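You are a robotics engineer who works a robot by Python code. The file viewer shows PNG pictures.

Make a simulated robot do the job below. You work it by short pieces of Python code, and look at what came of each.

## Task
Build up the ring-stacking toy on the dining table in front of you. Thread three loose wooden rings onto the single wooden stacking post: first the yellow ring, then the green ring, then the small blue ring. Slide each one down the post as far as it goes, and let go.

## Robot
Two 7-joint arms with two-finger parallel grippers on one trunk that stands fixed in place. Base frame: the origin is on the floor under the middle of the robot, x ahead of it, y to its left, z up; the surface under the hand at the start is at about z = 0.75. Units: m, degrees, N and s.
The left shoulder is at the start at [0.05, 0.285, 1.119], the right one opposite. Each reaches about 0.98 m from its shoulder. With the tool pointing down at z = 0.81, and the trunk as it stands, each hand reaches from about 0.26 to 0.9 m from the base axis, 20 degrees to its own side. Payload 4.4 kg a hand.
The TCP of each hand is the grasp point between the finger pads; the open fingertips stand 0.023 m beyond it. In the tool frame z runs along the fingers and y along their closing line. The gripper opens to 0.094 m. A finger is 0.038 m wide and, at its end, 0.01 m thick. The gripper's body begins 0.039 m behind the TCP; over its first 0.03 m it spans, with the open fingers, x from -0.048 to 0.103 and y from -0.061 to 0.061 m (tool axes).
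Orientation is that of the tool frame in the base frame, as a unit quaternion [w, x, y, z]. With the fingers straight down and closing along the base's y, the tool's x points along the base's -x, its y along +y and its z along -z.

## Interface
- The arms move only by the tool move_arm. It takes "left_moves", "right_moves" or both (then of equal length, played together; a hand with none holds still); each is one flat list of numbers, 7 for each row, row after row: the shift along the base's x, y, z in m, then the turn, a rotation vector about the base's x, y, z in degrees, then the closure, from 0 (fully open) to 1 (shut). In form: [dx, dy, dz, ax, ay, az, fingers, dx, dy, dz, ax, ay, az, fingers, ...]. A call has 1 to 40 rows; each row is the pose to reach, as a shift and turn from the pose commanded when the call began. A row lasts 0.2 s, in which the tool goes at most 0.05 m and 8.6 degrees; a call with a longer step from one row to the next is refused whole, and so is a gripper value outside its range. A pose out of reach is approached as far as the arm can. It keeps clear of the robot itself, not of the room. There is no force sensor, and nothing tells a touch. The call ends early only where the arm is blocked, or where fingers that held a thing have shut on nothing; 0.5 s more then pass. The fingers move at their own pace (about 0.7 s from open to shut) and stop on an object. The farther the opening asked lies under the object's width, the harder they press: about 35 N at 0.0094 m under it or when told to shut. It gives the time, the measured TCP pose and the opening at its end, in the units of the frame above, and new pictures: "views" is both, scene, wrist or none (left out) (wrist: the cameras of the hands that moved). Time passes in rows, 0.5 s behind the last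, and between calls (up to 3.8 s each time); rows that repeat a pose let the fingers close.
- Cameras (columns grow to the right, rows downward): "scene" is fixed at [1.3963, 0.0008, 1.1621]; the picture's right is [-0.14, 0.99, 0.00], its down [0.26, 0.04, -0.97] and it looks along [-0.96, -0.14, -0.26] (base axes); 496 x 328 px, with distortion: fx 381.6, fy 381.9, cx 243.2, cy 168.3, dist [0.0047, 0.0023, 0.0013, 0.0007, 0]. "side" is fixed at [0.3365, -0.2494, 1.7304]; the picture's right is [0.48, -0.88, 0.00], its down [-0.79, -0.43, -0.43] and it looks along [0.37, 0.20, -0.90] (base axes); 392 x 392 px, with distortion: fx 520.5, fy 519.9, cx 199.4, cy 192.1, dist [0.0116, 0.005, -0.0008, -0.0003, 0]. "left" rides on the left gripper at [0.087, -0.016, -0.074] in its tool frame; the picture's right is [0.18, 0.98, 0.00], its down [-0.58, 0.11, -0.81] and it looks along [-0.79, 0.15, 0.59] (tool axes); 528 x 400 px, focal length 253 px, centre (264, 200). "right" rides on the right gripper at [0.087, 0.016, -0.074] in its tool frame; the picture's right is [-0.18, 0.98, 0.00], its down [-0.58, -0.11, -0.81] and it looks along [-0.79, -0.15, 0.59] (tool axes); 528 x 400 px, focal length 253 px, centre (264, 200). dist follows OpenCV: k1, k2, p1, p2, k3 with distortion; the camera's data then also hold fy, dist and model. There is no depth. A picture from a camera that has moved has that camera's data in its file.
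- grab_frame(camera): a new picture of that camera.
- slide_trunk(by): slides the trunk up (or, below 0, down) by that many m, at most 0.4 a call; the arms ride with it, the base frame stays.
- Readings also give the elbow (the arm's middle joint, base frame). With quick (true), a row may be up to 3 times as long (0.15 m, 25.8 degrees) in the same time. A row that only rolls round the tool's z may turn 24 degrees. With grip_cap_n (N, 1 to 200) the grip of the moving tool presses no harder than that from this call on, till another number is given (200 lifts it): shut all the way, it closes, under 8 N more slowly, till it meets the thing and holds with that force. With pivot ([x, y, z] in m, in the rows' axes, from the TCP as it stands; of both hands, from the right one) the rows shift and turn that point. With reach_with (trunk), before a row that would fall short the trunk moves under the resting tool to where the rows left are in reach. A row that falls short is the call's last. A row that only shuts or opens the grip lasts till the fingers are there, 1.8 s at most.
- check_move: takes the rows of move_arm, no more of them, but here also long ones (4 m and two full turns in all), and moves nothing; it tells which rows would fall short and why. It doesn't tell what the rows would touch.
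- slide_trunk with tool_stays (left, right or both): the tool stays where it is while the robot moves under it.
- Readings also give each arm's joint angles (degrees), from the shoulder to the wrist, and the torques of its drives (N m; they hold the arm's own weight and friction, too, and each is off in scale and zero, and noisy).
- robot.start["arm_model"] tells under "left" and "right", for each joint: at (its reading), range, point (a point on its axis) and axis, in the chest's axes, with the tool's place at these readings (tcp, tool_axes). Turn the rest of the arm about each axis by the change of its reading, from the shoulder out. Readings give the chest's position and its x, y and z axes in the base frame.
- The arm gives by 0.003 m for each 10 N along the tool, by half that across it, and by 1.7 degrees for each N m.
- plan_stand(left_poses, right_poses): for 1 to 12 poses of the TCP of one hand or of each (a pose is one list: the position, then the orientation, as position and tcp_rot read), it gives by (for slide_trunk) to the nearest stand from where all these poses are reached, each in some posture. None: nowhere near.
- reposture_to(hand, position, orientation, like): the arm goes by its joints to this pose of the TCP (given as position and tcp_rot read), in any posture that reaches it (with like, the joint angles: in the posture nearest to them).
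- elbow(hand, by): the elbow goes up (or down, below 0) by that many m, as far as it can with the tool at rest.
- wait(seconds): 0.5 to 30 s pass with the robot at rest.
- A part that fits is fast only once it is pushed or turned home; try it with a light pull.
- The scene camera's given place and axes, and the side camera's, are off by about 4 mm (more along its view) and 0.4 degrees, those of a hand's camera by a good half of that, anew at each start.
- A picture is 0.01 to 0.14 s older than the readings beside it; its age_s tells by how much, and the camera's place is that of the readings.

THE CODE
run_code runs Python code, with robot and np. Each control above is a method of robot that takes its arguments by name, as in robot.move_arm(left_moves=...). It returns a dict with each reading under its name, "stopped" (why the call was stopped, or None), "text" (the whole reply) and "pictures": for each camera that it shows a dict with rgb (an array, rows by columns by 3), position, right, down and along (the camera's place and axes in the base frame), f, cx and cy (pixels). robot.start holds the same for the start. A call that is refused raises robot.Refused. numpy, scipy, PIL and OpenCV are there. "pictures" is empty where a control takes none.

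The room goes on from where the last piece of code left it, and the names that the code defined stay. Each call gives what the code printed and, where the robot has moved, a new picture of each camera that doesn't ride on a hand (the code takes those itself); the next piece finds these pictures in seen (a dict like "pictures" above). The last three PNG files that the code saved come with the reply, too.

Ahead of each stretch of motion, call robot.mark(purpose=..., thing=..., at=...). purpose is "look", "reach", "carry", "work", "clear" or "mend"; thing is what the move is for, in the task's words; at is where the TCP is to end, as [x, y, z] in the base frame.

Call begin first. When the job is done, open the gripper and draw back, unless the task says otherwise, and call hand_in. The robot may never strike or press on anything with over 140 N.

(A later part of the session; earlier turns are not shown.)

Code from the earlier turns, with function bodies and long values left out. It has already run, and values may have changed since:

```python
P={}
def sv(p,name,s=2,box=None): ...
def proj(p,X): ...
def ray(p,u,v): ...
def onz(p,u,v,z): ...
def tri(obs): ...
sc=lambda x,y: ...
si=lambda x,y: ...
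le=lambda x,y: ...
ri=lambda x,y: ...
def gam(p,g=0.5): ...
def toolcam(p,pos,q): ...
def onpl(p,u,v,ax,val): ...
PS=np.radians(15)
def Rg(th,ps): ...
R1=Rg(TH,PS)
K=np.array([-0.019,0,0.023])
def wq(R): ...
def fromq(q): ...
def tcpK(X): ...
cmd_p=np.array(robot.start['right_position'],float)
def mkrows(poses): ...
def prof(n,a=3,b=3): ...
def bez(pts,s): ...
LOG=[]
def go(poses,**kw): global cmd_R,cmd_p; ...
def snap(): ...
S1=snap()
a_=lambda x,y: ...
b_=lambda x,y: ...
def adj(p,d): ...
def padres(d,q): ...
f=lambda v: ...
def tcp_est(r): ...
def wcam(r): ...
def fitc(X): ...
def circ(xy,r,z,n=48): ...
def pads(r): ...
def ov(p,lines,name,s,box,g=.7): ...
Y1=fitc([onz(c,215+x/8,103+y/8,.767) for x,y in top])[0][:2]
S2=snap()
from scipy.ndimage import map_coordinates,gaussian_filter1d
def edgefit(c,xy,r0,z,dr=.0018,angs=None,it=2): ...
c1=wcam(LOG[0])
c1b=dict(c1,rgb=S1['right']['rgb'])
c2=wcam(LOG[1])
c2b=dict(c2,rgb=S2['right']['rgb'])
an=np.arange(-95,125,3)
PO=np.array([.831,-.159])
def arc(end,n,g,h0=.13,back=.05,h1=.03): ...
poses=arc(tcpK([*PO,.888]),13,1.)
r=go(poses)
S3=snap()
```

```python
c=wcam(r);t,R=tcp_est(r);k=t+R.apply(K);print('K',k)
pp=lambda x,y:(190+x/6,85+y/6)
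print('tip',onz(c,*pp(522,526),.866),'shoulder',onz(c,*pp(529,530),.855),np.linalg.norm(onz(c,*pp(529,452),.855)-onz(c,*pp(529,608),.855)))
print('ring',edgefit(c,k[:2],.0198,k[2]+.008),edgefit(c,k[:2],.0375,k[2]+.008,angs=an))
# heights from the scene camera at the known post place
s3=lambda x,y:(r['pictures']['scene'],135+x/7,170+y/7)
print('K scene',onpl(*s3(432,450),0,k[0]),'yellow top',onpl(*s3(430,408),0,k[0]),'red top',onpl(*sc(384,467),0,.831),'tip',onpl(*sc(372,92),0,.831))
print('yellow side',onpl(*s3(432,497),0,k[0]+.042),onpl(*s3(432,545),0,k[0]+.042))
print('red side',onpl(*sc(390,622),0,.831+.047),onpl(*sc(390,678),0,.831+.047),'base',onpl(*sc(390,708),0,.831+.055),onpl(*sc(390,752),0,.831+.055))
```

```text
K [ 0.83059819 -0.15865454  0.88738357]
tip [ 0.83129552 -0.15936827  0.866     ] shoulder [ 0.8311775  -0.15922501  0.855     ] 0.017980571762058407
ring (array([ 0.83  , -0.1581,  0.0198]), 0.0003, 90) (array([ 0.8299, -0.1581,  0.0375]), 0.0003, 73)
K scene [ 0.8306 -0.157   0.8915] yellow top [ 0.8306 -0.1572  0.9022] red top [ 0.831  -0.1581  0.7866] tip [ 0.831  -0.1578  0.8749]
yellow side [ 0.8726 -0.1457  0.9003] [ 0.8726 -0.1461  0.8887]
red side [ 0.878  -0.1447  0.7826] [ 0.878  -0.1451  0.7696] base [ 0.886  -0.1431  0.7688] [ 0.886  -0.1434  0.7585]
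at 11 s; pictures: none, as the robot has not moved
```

```python
PO=np.array([.8312,-.1593])
def down(tg,n,g):
    z=cmd_p[2]+(tg[2]-cmd_p[2])*prof(n,3.5,3.5)
    return [(np.r_[cmd_p[:2]+(tg[:2]-cmd_p[:2])*min(1,(i+1)/2),z[i]],R1,g) for i in range(n)]
tg=tcpK([.832,-.160,.7862])
robot.mark(purpose='carry',thing='yellow ring',at=[float(v) for v in tg])
r=go(down(tg,10,1.))
t,R=tcp_est(r);print('K',t+R.apply(K))
sv(r['pictures']['right'],'a.png',4,(140,60,410,270))
sv(gam(r['pictures']['scene'],.7),'c.png',8,(135,218,265,328))
```

```text
rows 10 max step [0.015 0.   ]
stopped None t 13.1 pos [0.8267, -0.1639, 0.816] err [-0.0001 -0.0025  0.0005] rot err [-0.03 -0.14  0.07] w 0.085
[65.1, 26.1, -75.7, 71.0, -143.7, 43.5, 42.9] [30.83, 1.87, 11.07, 1.69, -0.28, -0.61, 0.1] [0.4027, -0.4515, 0.9596] [0.0009, 0.0007, 1.1171] ['scene', 'right']
K [ 0.83097621 -0.16172597  0.78675799]
at 13 s; pictures: scene, side, a.png, c.png
```

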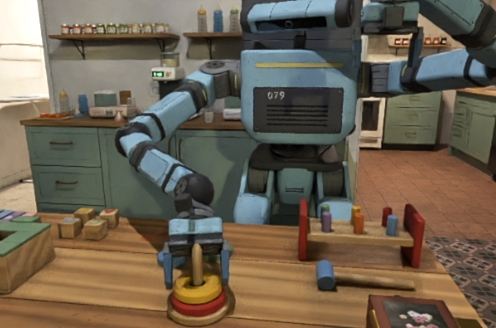

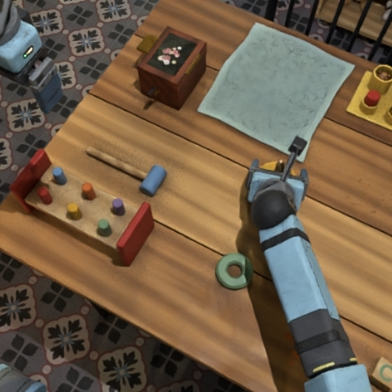

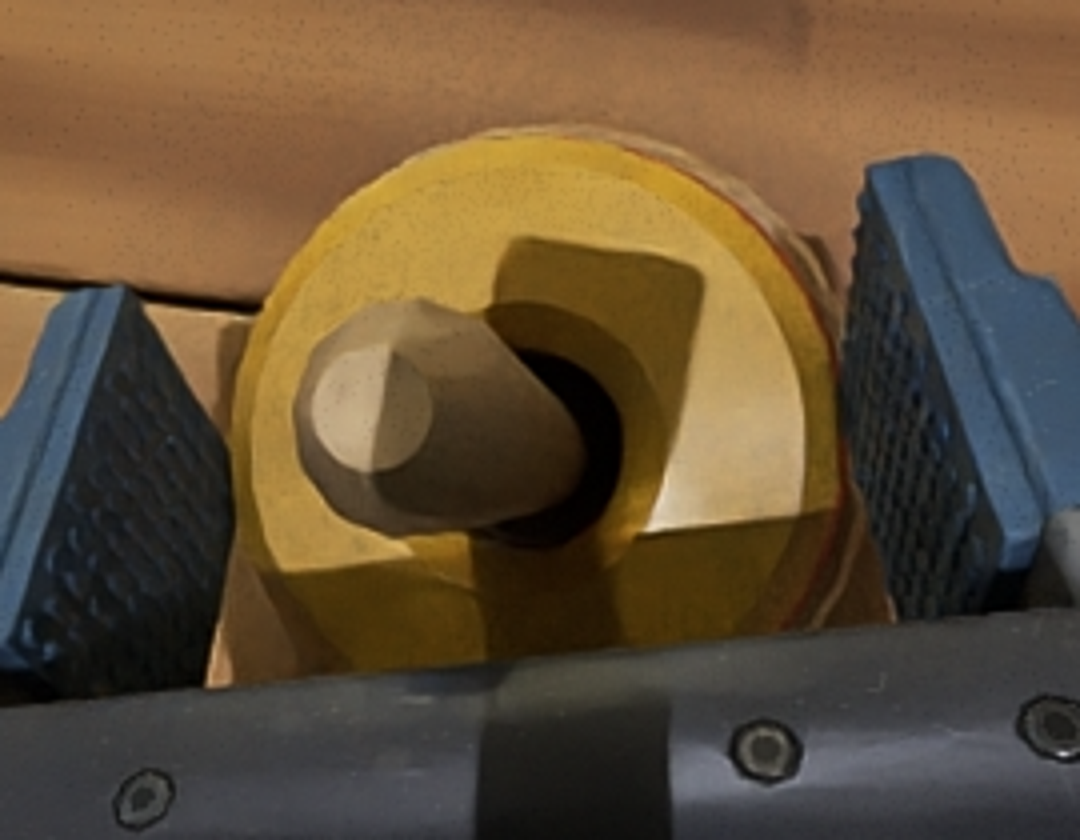

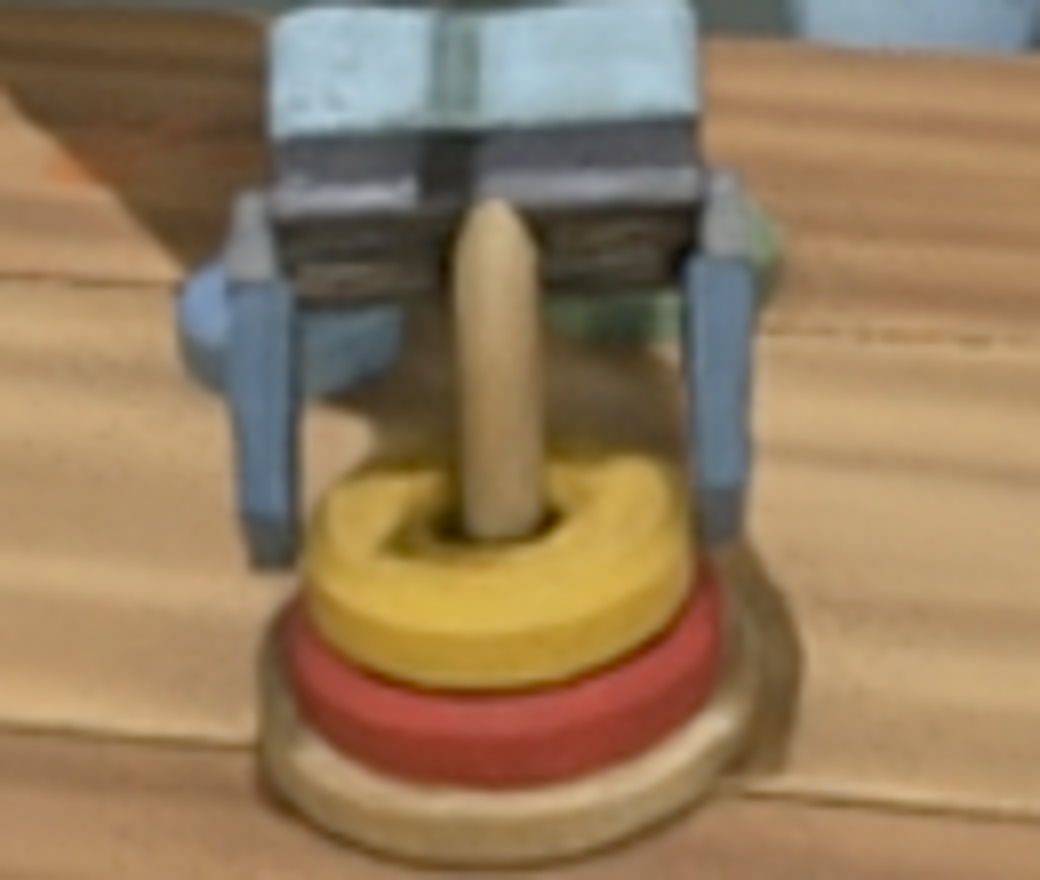

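```python
tg=cmd_p+[0,.0005,-.002]
r=go([(tg,R1,1.)])
t,R=tcp_est(r);print('K',t+R.apply(K))
c=wcam(r);k=t+R.apply(K);print('ring',edgefit(c,k[:2],.0375,k[2]+.008,angs=np.arange(-95,60,3)))
A=r['pictures']['scene']
robot.mark(purpose='clear',thing='yellow ring',at=[float(v) for v in tg+[-.05,-.012,.04]])
r=go([(tg,R1,0.)])
t,R=tcp_est(r);print('K',t+R.apply(K))
c=wcam(r);k=t+R.apply(K);print('ring',edgefit(c,k[:2],.0375,k[2]+.008,angs=np.arange(-95,60,3)))
sv(r['pictures']['right'],'a.png',4,(140,60,410,270))
sv(np.hstack([gam(A,.7)[230:328,155:245],gam(r['pictures']['scene'],.7)[230:328,155:245]]),'c.png',8)
```

```text
rows 1 max step [0.002 0.   ]
stopped None t 13.6 pos [0.826, -0.1616, 0.8146] err [-0.0008 -0.0007  0.0011] rot err [-0.14 -0.15  0.02] w 0.085
[65.0, 25.9, -75.7, 70.8, -143.8, 43.4, 43.0] [28.96, 0.48, 10.26, 1.11, -0.05, -0.42, 0.12] [0.4034, -0.4518, 0.9578] [0.0006, 0.0007, 1.1172] ['scene', 'right']
K [ 0.83165455 -0.15968434  0.78529227]
ring (array([ 0.8312, -0.1592,  0.0373]), 0.0005, 52)
rows 1 max step [0 0]
stopped None t 14.2 pos [0.8261, -0.1611, 0.8143] err [-0.0007 -0.0002  0.0008] rot err [-0.14 -0.15  0.02] w 0.094
[64.9, 25.9, -75.7, 70.8, -143.9, 43.3, 43.0] [30.81, 1.32, 11.31, 1.16, -0.4, -0.52, 0.22] [0.4034, -0.4518, 0.9578] [0.0009, 0.0007, 1.1171] ['scene', 'right']
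K [ 0.83100455 -0.16003434  0.78484227]
ring (array([ 0.8306, -0.1593,  0.0376]), 0.0004, 51)
at 14 s; pictures: scene, side, a.png, c.png
```

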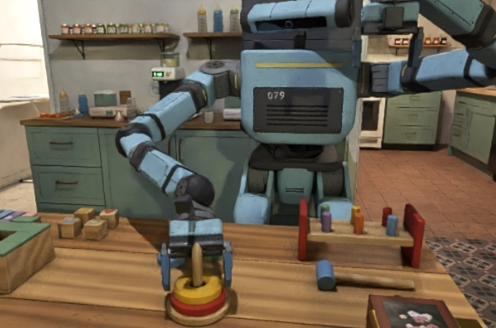

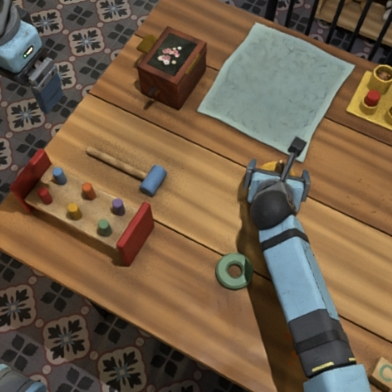

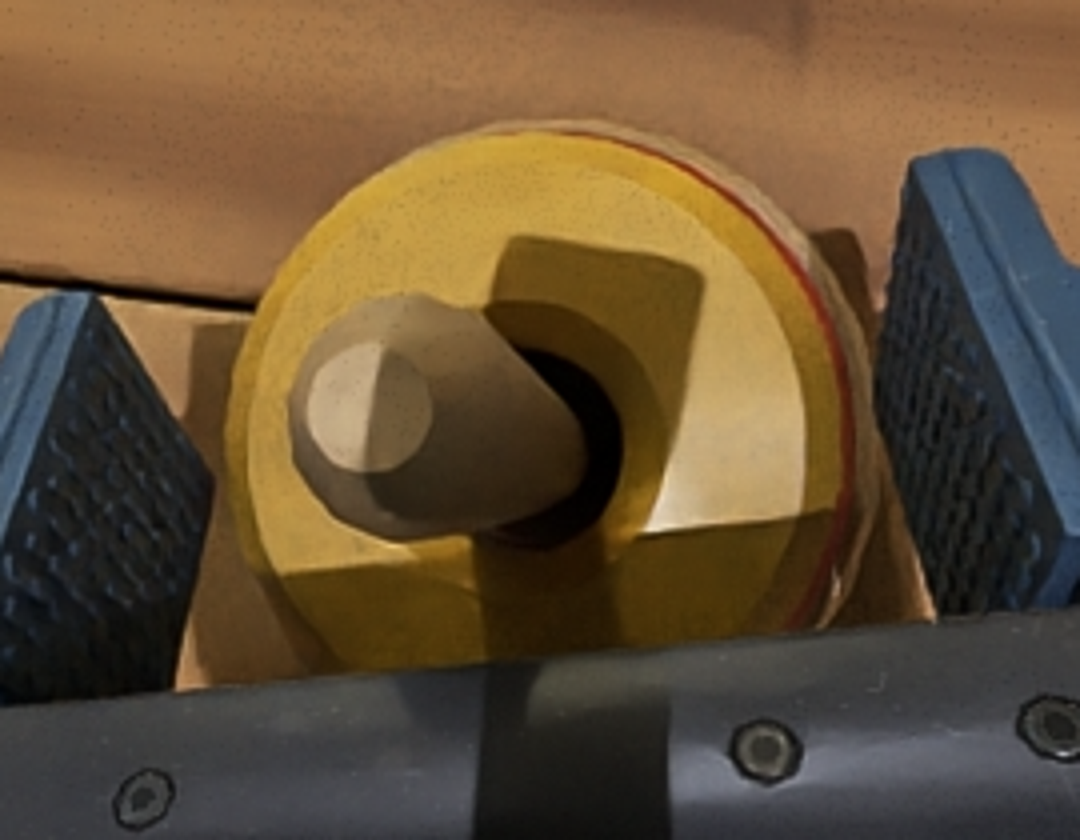

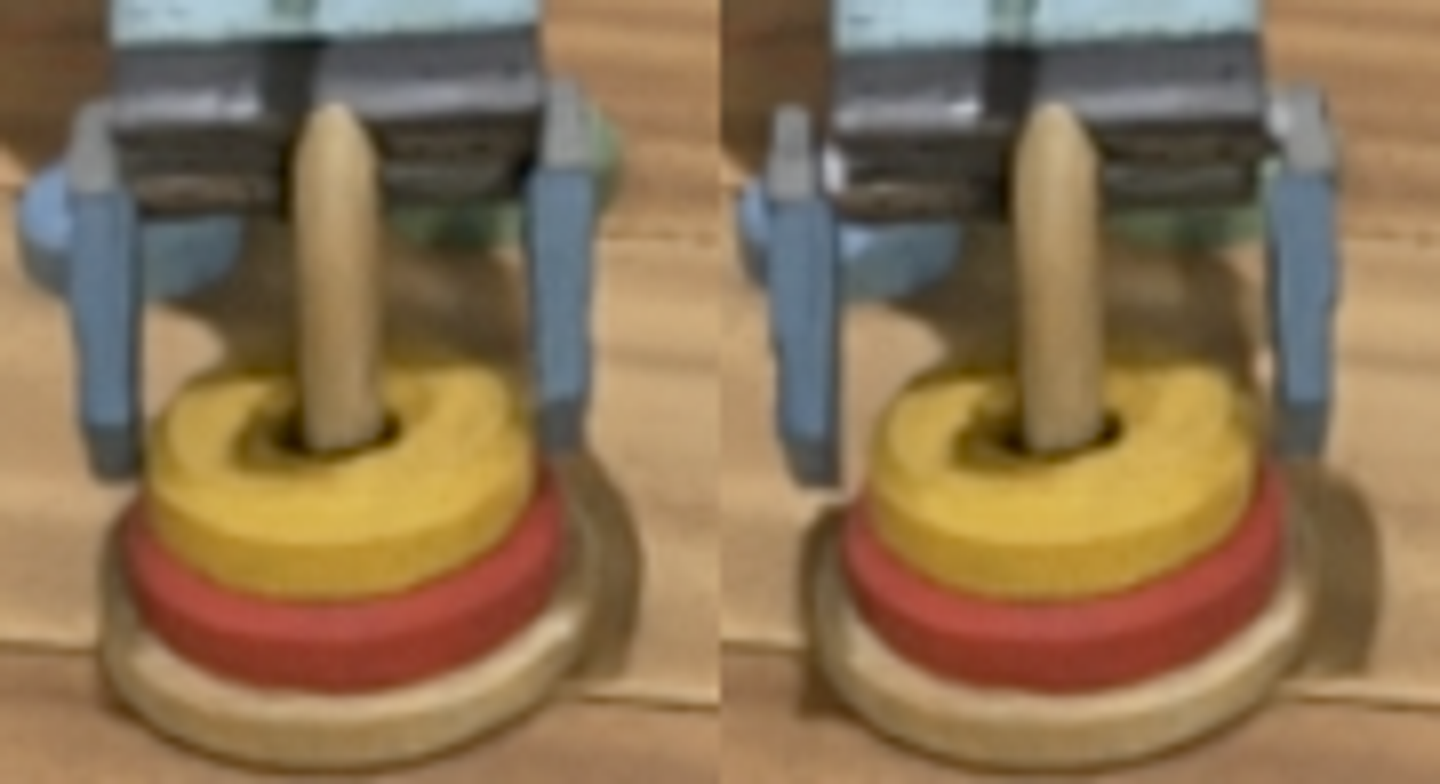

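```python
H=np.array([np.cos(PS),np.sin(PS),0])
G=np.array([.631,-.168])
pre=tcpK([*G,.782])
pts=bez([cmd_p,cmd_p-H*.04+[0,0,.025],cmd_p-H*.10+[0,0,.04],pre+[.015,-.003,.045],pre],prof(10,3,3.5))
poses=[(p,R1,0.) for p in pts]
print(robot.check_move(right_moves=mkrows(poses+[(tcpK([*G,.7525]),R1,0.)]))['text'])
print((pts+R1.apply(K)).round(3))
robot.mark(purpose='reach',thing='green ring',at=[float(v) for v in tcpK([*G,.7525])])
r=go(poses)
c=wcam(r);t,R=tcp_est(r);print('K',t+R.apply(K))
for r0 in(.0198,.031): print(edgefit(c,G,r0,.7615,dr=.003,it=3))
ov(c,[circ(G,.0198,.7615)],'a.png',3,(80,60,528,300),g=1)
```

```text
rows 11 max step [0.031 0.   ]
every row is in reach
[[ 0.826 -0.161  0.788]
 [ 0.811 -0.165  0.796]
 [ 0.785 -0.17   0.805]
 [ 0.755 -0.174  0.813]
 [ 0.725 -0.175  0.816]
 [ 0.694 -0.175  0.816]
 [ 0.664 -0.173  0.81 ]
 [ 0.643 -0.17   0.799]
 [ 0.633 -0.168  0.788]
 [ 0.631 -0.168  0.782]]
rows 10 max step [0.031 0.   ]
stopped None t 16.7 pos [0.6253, -0.1667, 0.8118] err [-0.0005  0.0027  0.0005] rot err [-0.14 -0.15  0.02] w 0.094
[54.4, 42.1, -75.8, 109.5, -160.7, 59.1, 62.2] [22.39, 5.27, 10.68, 3.17, -0.63, -0.28, 0.2] [0.3158, -0.555, 0.9335] [0.0003, 0.0004, 1.1203] ['scene', 'right']
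K [ 0.63065455 -0.16563434  0.78229227]
(array([ 0.6304, -0.1683,  0.0187]), 0.0004, 90)
(array([ 0.6303, -0.1683,  0.0322]), 0.0005, 88)
at 17 s; pictures: scene, side, a.png
```

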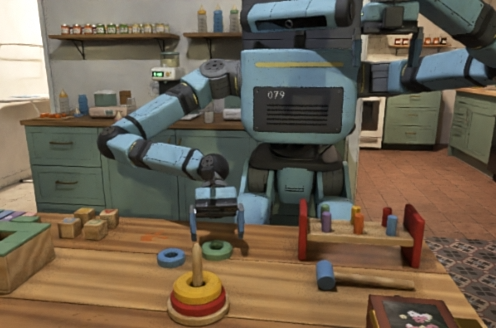

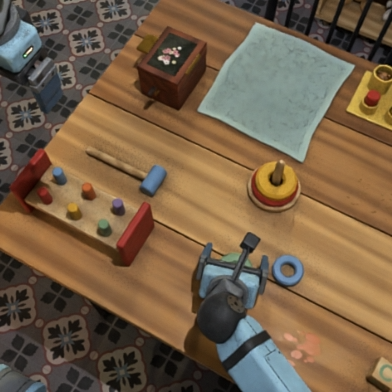

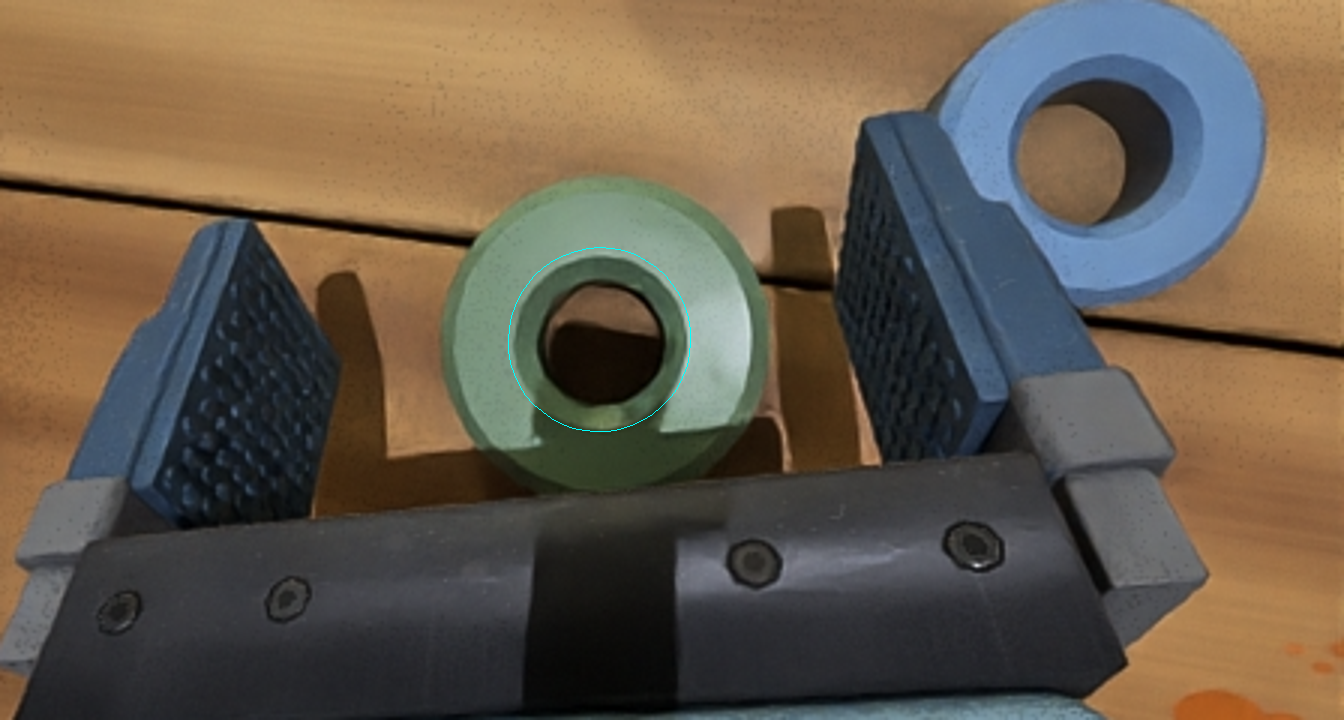

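```python
b0=onz(c,80+1105/3,60+146/3,.7615);print('blue',b0,edgefit(c,b0[:2],.0187,.7615,dr=.002,it=3))
tg=tcpK([.6308,-.1688,.7525])
poses=[(p,R1,0.) for p in bez([cmd_p,tg],prof(4,2,2.5))]
r=go(poses+[(tg,R1,1.)])
c=wcam(r);t,R=tcp_est(r);k=t+R.apply(K);print('K',k);KG=k
for r0 in(.0187,.032): print(edgefit(c,k[:2],r0,k[2]+.008,dr=.003,it=3,angs=an))
sv(r['pictures']['right'],'a.png',4,(140,60,410,270))
sv(gam(r['pictures']['scene'],.7),'c.png',8,(145,190,275,290))
```

```text
blue [ 0.68217397 -0.26023504  0.7615    ] (array([ 0.6818, -0.2602,  0.0175]), 0.0004, 90)
rows 5 max step [0.012 0.   ]
stopped None t 18.7 pos [0.6249, -0.1707, 0.7817] err [-0.0007 -0.0005 -0.0001] rot err [-0.09 -0.14 -0.09] w 0.0726
[51.8, 41.6, -76.1, 107.3, -163.6, 56.7, 62.9] [21.88, 4.74, 10.24, 3.03, -0.55, -0.29, 0.24] [0.3117, -0.5506, 0.9197] [0.0004, 0.0003, 1.1202] ['scene', 'right']
K [ 0.63011173 -0.16841837  0.7523496 ]
(array([ 0.6302, -0.1675,  0.0189]), 0.0003, 73)
(array([ 0.6302, -0.1674,  0.0326]), 0.0007, 67)
at 19 s; pictures: scene, side, a.png, c.png
```

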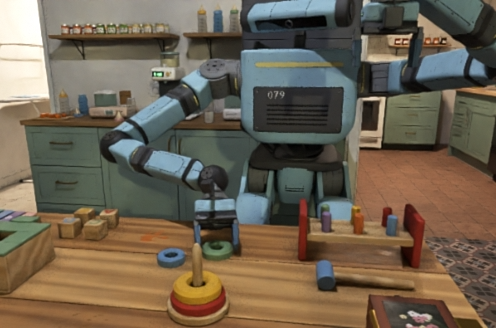

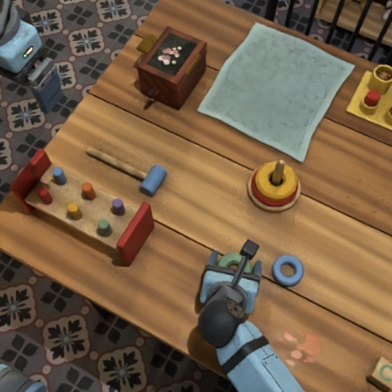

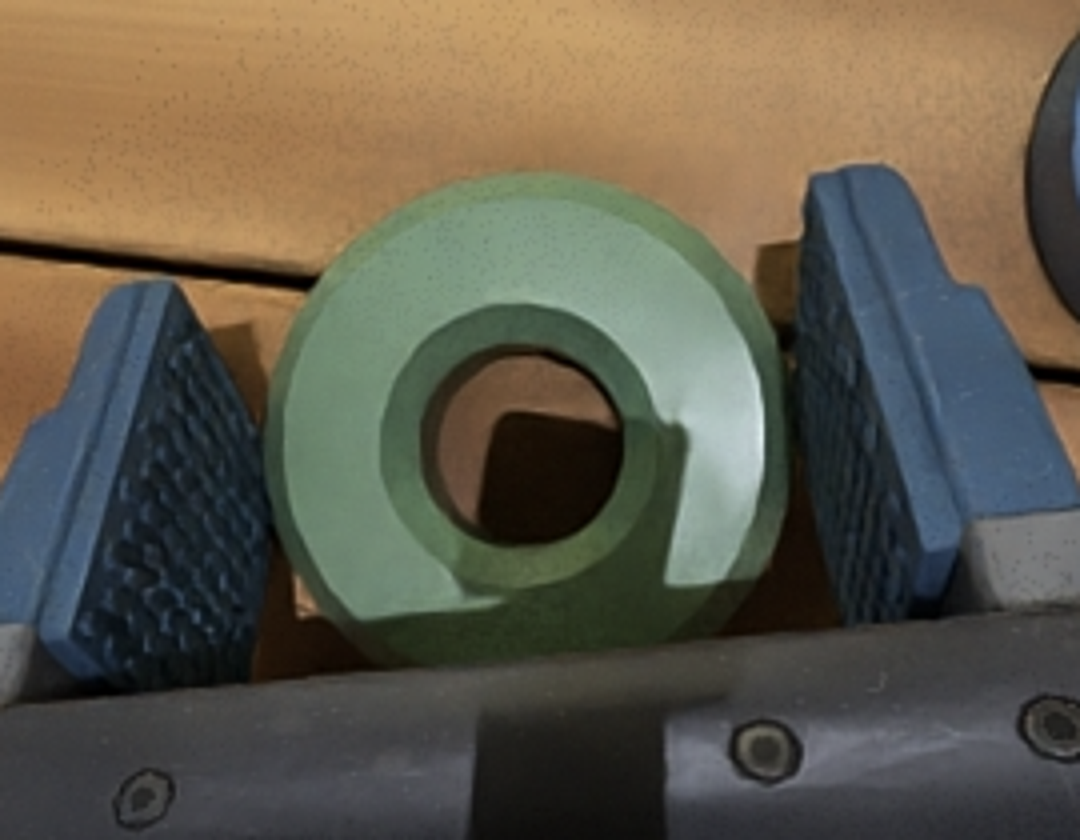

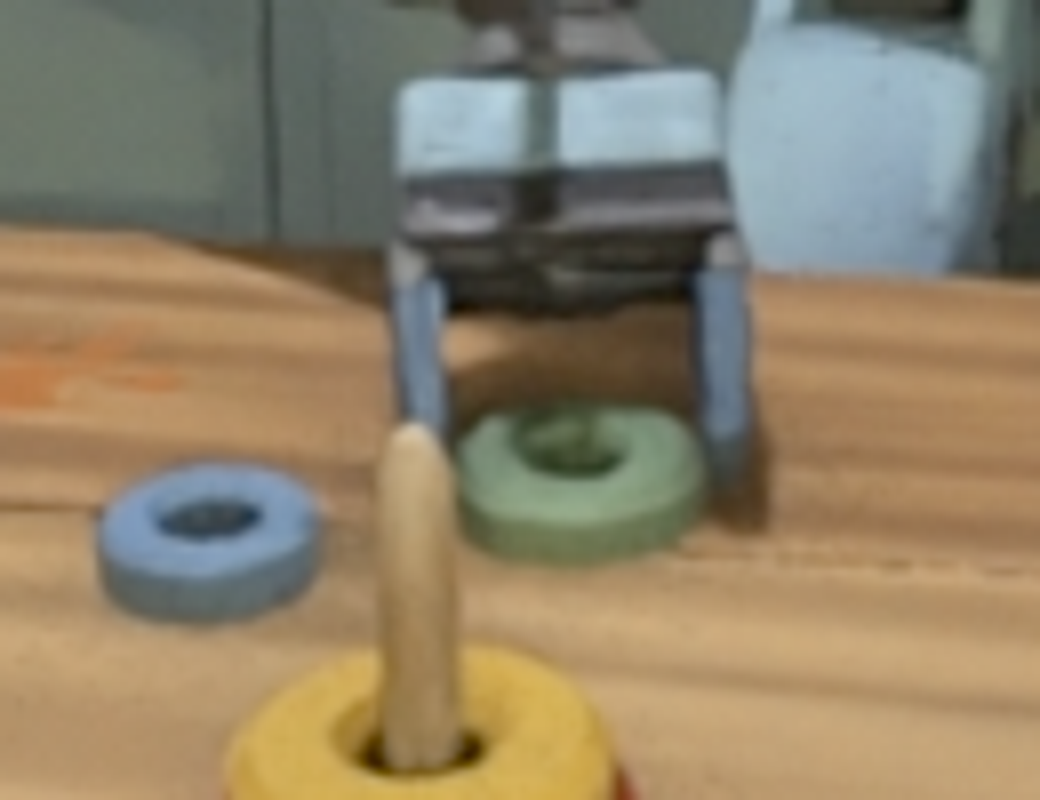

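```python
poses=arc(tcpK([.8317,-.1598,.888]),13,1.)
robot.mark(purpose='carry',thing='green ring',at=[float(v) for v in tcpK([.8317,-.1598,.801])])
r=go(poses)
c=wcam(r);t,R=tcp_est(r);k=t+R.apply(K);print('K',k)
print('ring',edgefit(c,k[:2],.0188,k[2]+.008,it=3))
ov(c,[circ(PO,.009,.855),circ(PO,.004,.866)],'a.png',6,(190,85,365,240),g=.8)
sv(gam(r['pictures']['scene'],.7),'c.png',6,(135,170,265,328))
```

```text
rows 13 max step [0.03 0.  ]
stopped stopped in row 6 (right hand): the held thing left the tool; the commanded pose is now the measured one t 20.3 pos [0.662, -0.1689, 0.9037] err [-0.1645 -0.0077 -0.0136] rot err [-0.22  0.1  -0.13] w 0.0191
[63.4, 41.3, -72.6, 108.5, -148.7, 63.5, 56.1] [25.19, 2.72, 12.35, 1.44, -0.47, -0.31, 0.16] [0.345, -0.549, 0.9768] [-0.0002, 0.0011, 1.1178] ['scene', 'right']
K [ 0.66745664 -0.16697693  0.87371307]
ring (array([ 0.6675, -0.1676,  0.0179]), 0.001, 85)
at 20 s; pictures: scene, side, a.png, c.png
```

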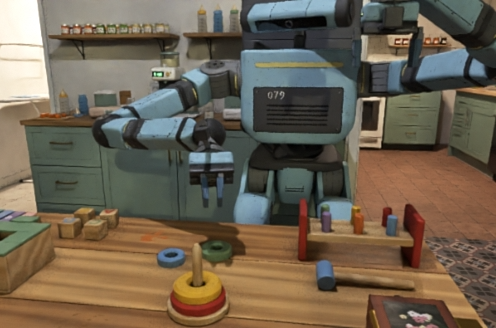

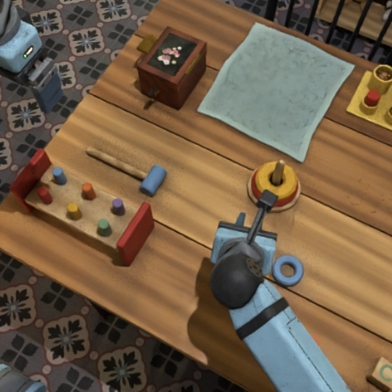

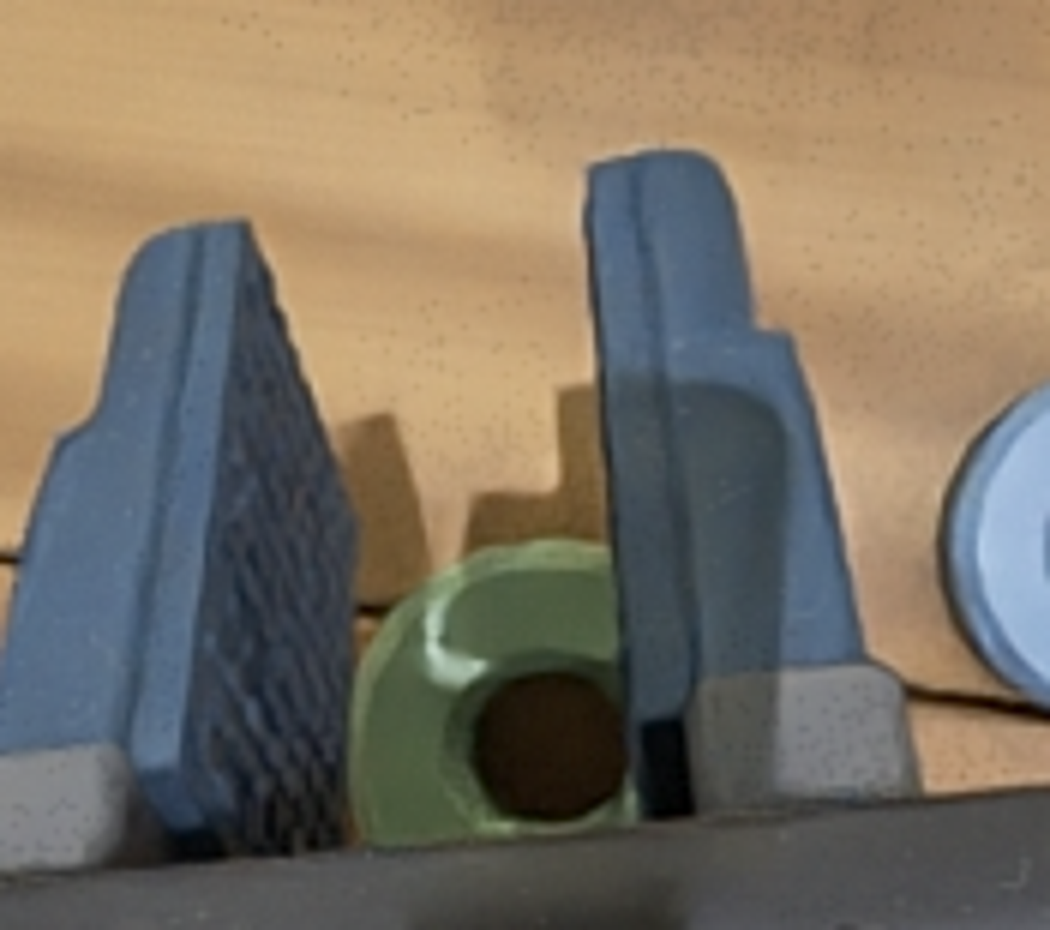

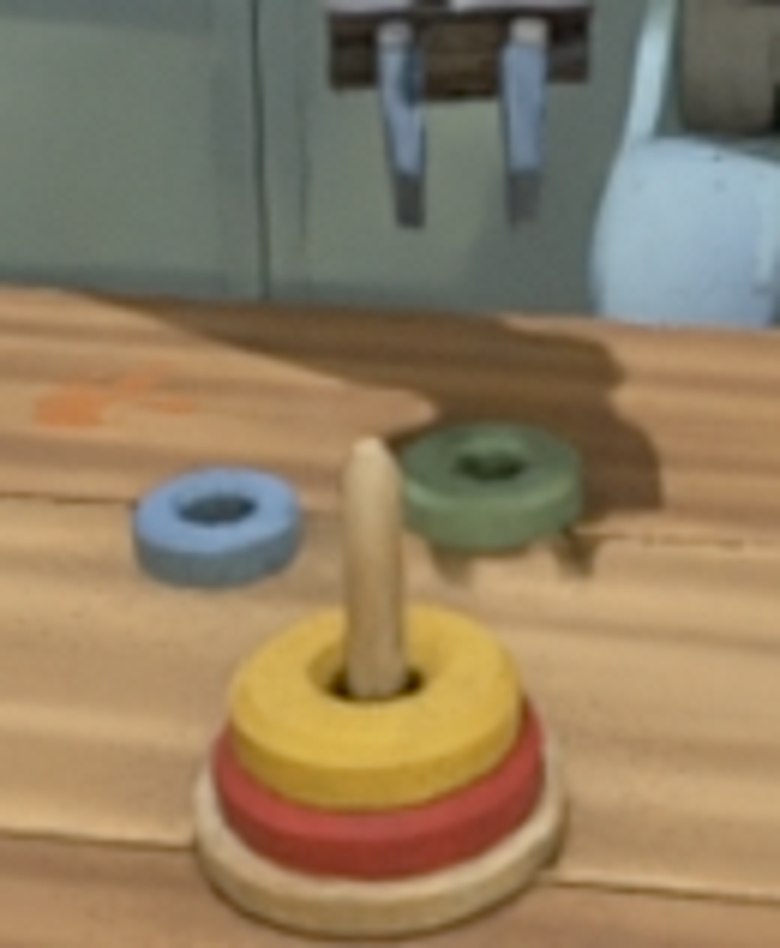

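```python
print(r['text'])
cmd_p=np.array(r['right_position']);cmd_R=fromq(r['right_tcp_rot'])
S4=snap();c=dict(wcam(r),rgb=S4['right']['rgb']);print(S4['right']['position'],r['pictures']['right']['position'],r['pictures']['right']['age_s'])
ov(c,[circ([.6302,-.1675],.0188,.7615),circ([.6302,-.1675],.0363,.7585),circ([.6818,-.2602],.0175,.7615)],'a.png',5,(200,100,450,260),g=.7)
sv(np.hstack([gam(x,.7)[225:275,150:245] for x in (P['scene'],S4['scene'])]),'c.png',8)
sv(gam(LOG[-2]['pictures']['scene'],.7),'b.png',16,(185,220,250,270))
```

```text
time: 20.3
left_position: [0.5992, 0.1665, 1.1829]
left_tcp_rot: [-0.001, -0.001, 1.0, 0.001]
left_gripper_width: 0.0941
left_joint angles: [97.0, 30.1, -68.1, 90.6, -83.0, 115.2, -116.7]
left_joint torques: [30.59, -2.25, 10.75, -1.47, -0.33, -0.22, -0.1]
left_elbow: [0.4165, 0.4778, 1.17]
right_position: [0.662, -0.1689, 0.9037]
right_tcp_rot: [-0.053, 0.899, 0.118, 0.418]
right_gripper_width: 0.0191
right_joint angles: [63.4, 41.3, -72.6, 108.5, -148.7, 63.5, 56.1]
right_joint torques: [25.19, 2.72, 12.35, 1.44, -0.47, -0.31, 0.16]
right_elbow: [0.345, -0.549, 0.9768]
right joints allow a turn about the tool's z of: [150.0, -290.0]
trunk travel left (down, up): [-0.198, 0.366]
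chest position: [-0.0002, 0.0011, 1.1178]
chest axes: [[1.0, 0.0, 0.0], [0.0, 1.0, 0.0001], [0.0, -0.0001, 1.0]]
stopped in row 6 (right hand): the held thing left the tool; the commanded pose is now the measured one
[ 0.6659 -0.183   1.0172] [ 0.6662 -0.1831  1.0167] 0.042
at 20 s; pictures: a.png, c.png, b.png
```

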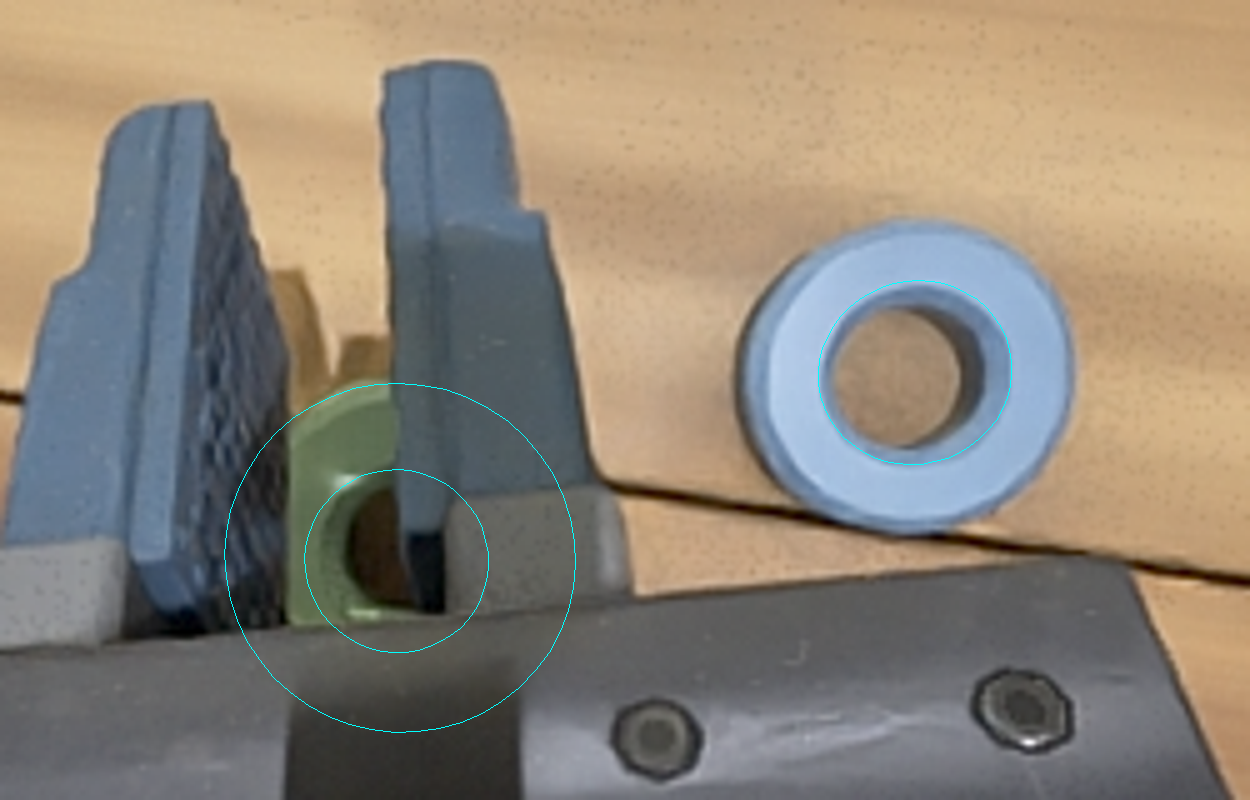

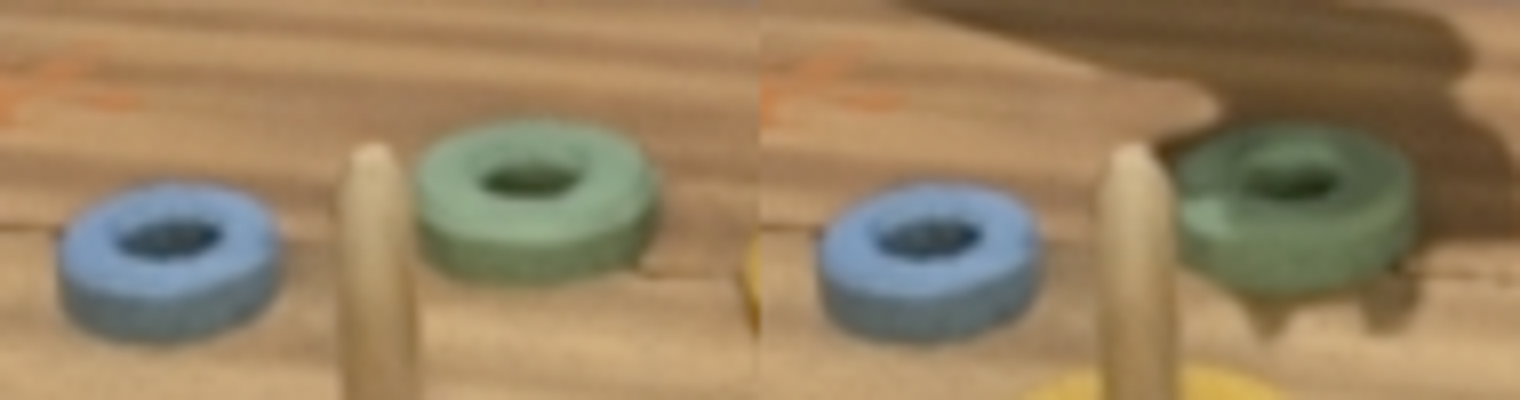

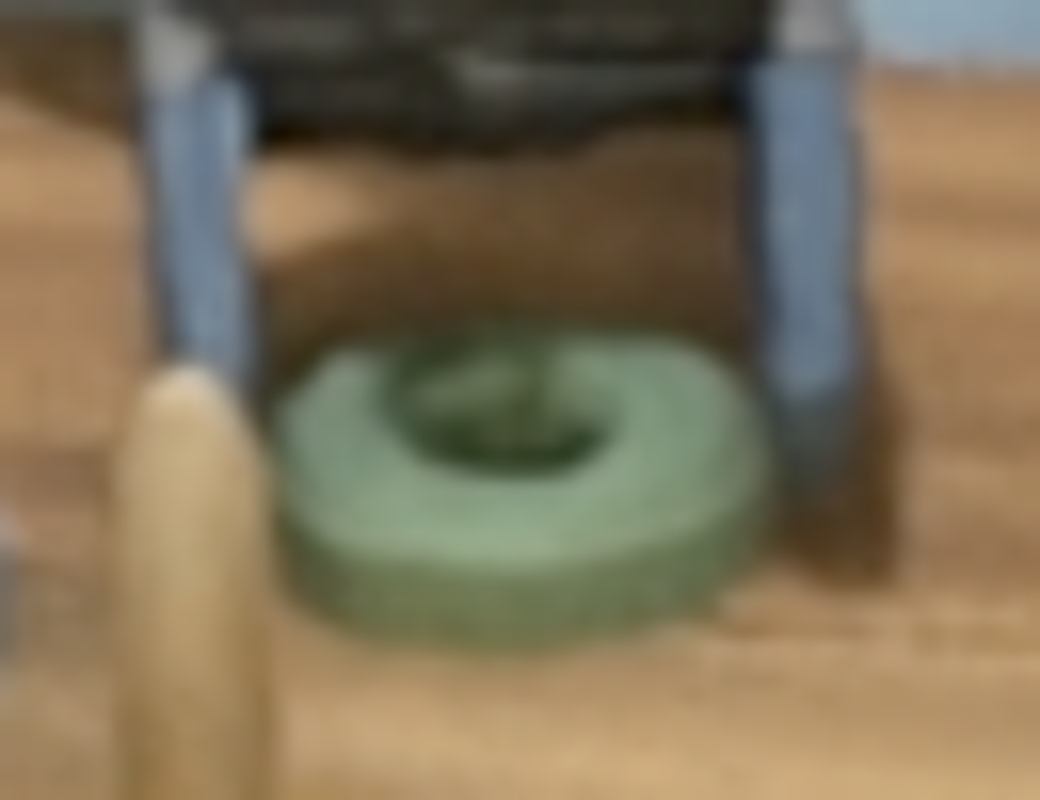

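```python
for i,x in enumerate(LOG): print(i,x['time'],x['right_position'],x['right_gripper_width'])
sv(gam(LOG[7]['pictures']['right'],.7),'a.png',8,(380,50,510,170))
sv(gam(LOG[8]['pictures']['right'],.7),'b.png',6,(370,20,528,190))
sv(gam(LOG[1]['pictures']['right'],.7),'c.png',2)
```

```text
0 5.2 [0.6531, -0.0664, 0.8409] 0.0938
1 6.8 [0.6587, -0.0626, 0.7826] 0.0938
2 7.9 [0.6586, -0.0627, 0.7826] 0.085
3 10.8 [0.8254, -0.1596, 0.9167] 0.085
4 13.1 [0.8267, -0.1639, 0.816] 0.085
5 13.6 [0.826, -0.1616, 0.8146] 0.085
6 14.2 [0.8261, -0.1611, 0.8143] 0.094
7 16.7 [0.6253, -0.1667, 0.8118] 0.094
8 18.7 [0.6249, -0.1707, 0.7817] 0.0726
9 20.3 [0.662, -0.1689, 0.9037] 0.0191
at 20 s; pictures: a.png, b.png, c.png
```

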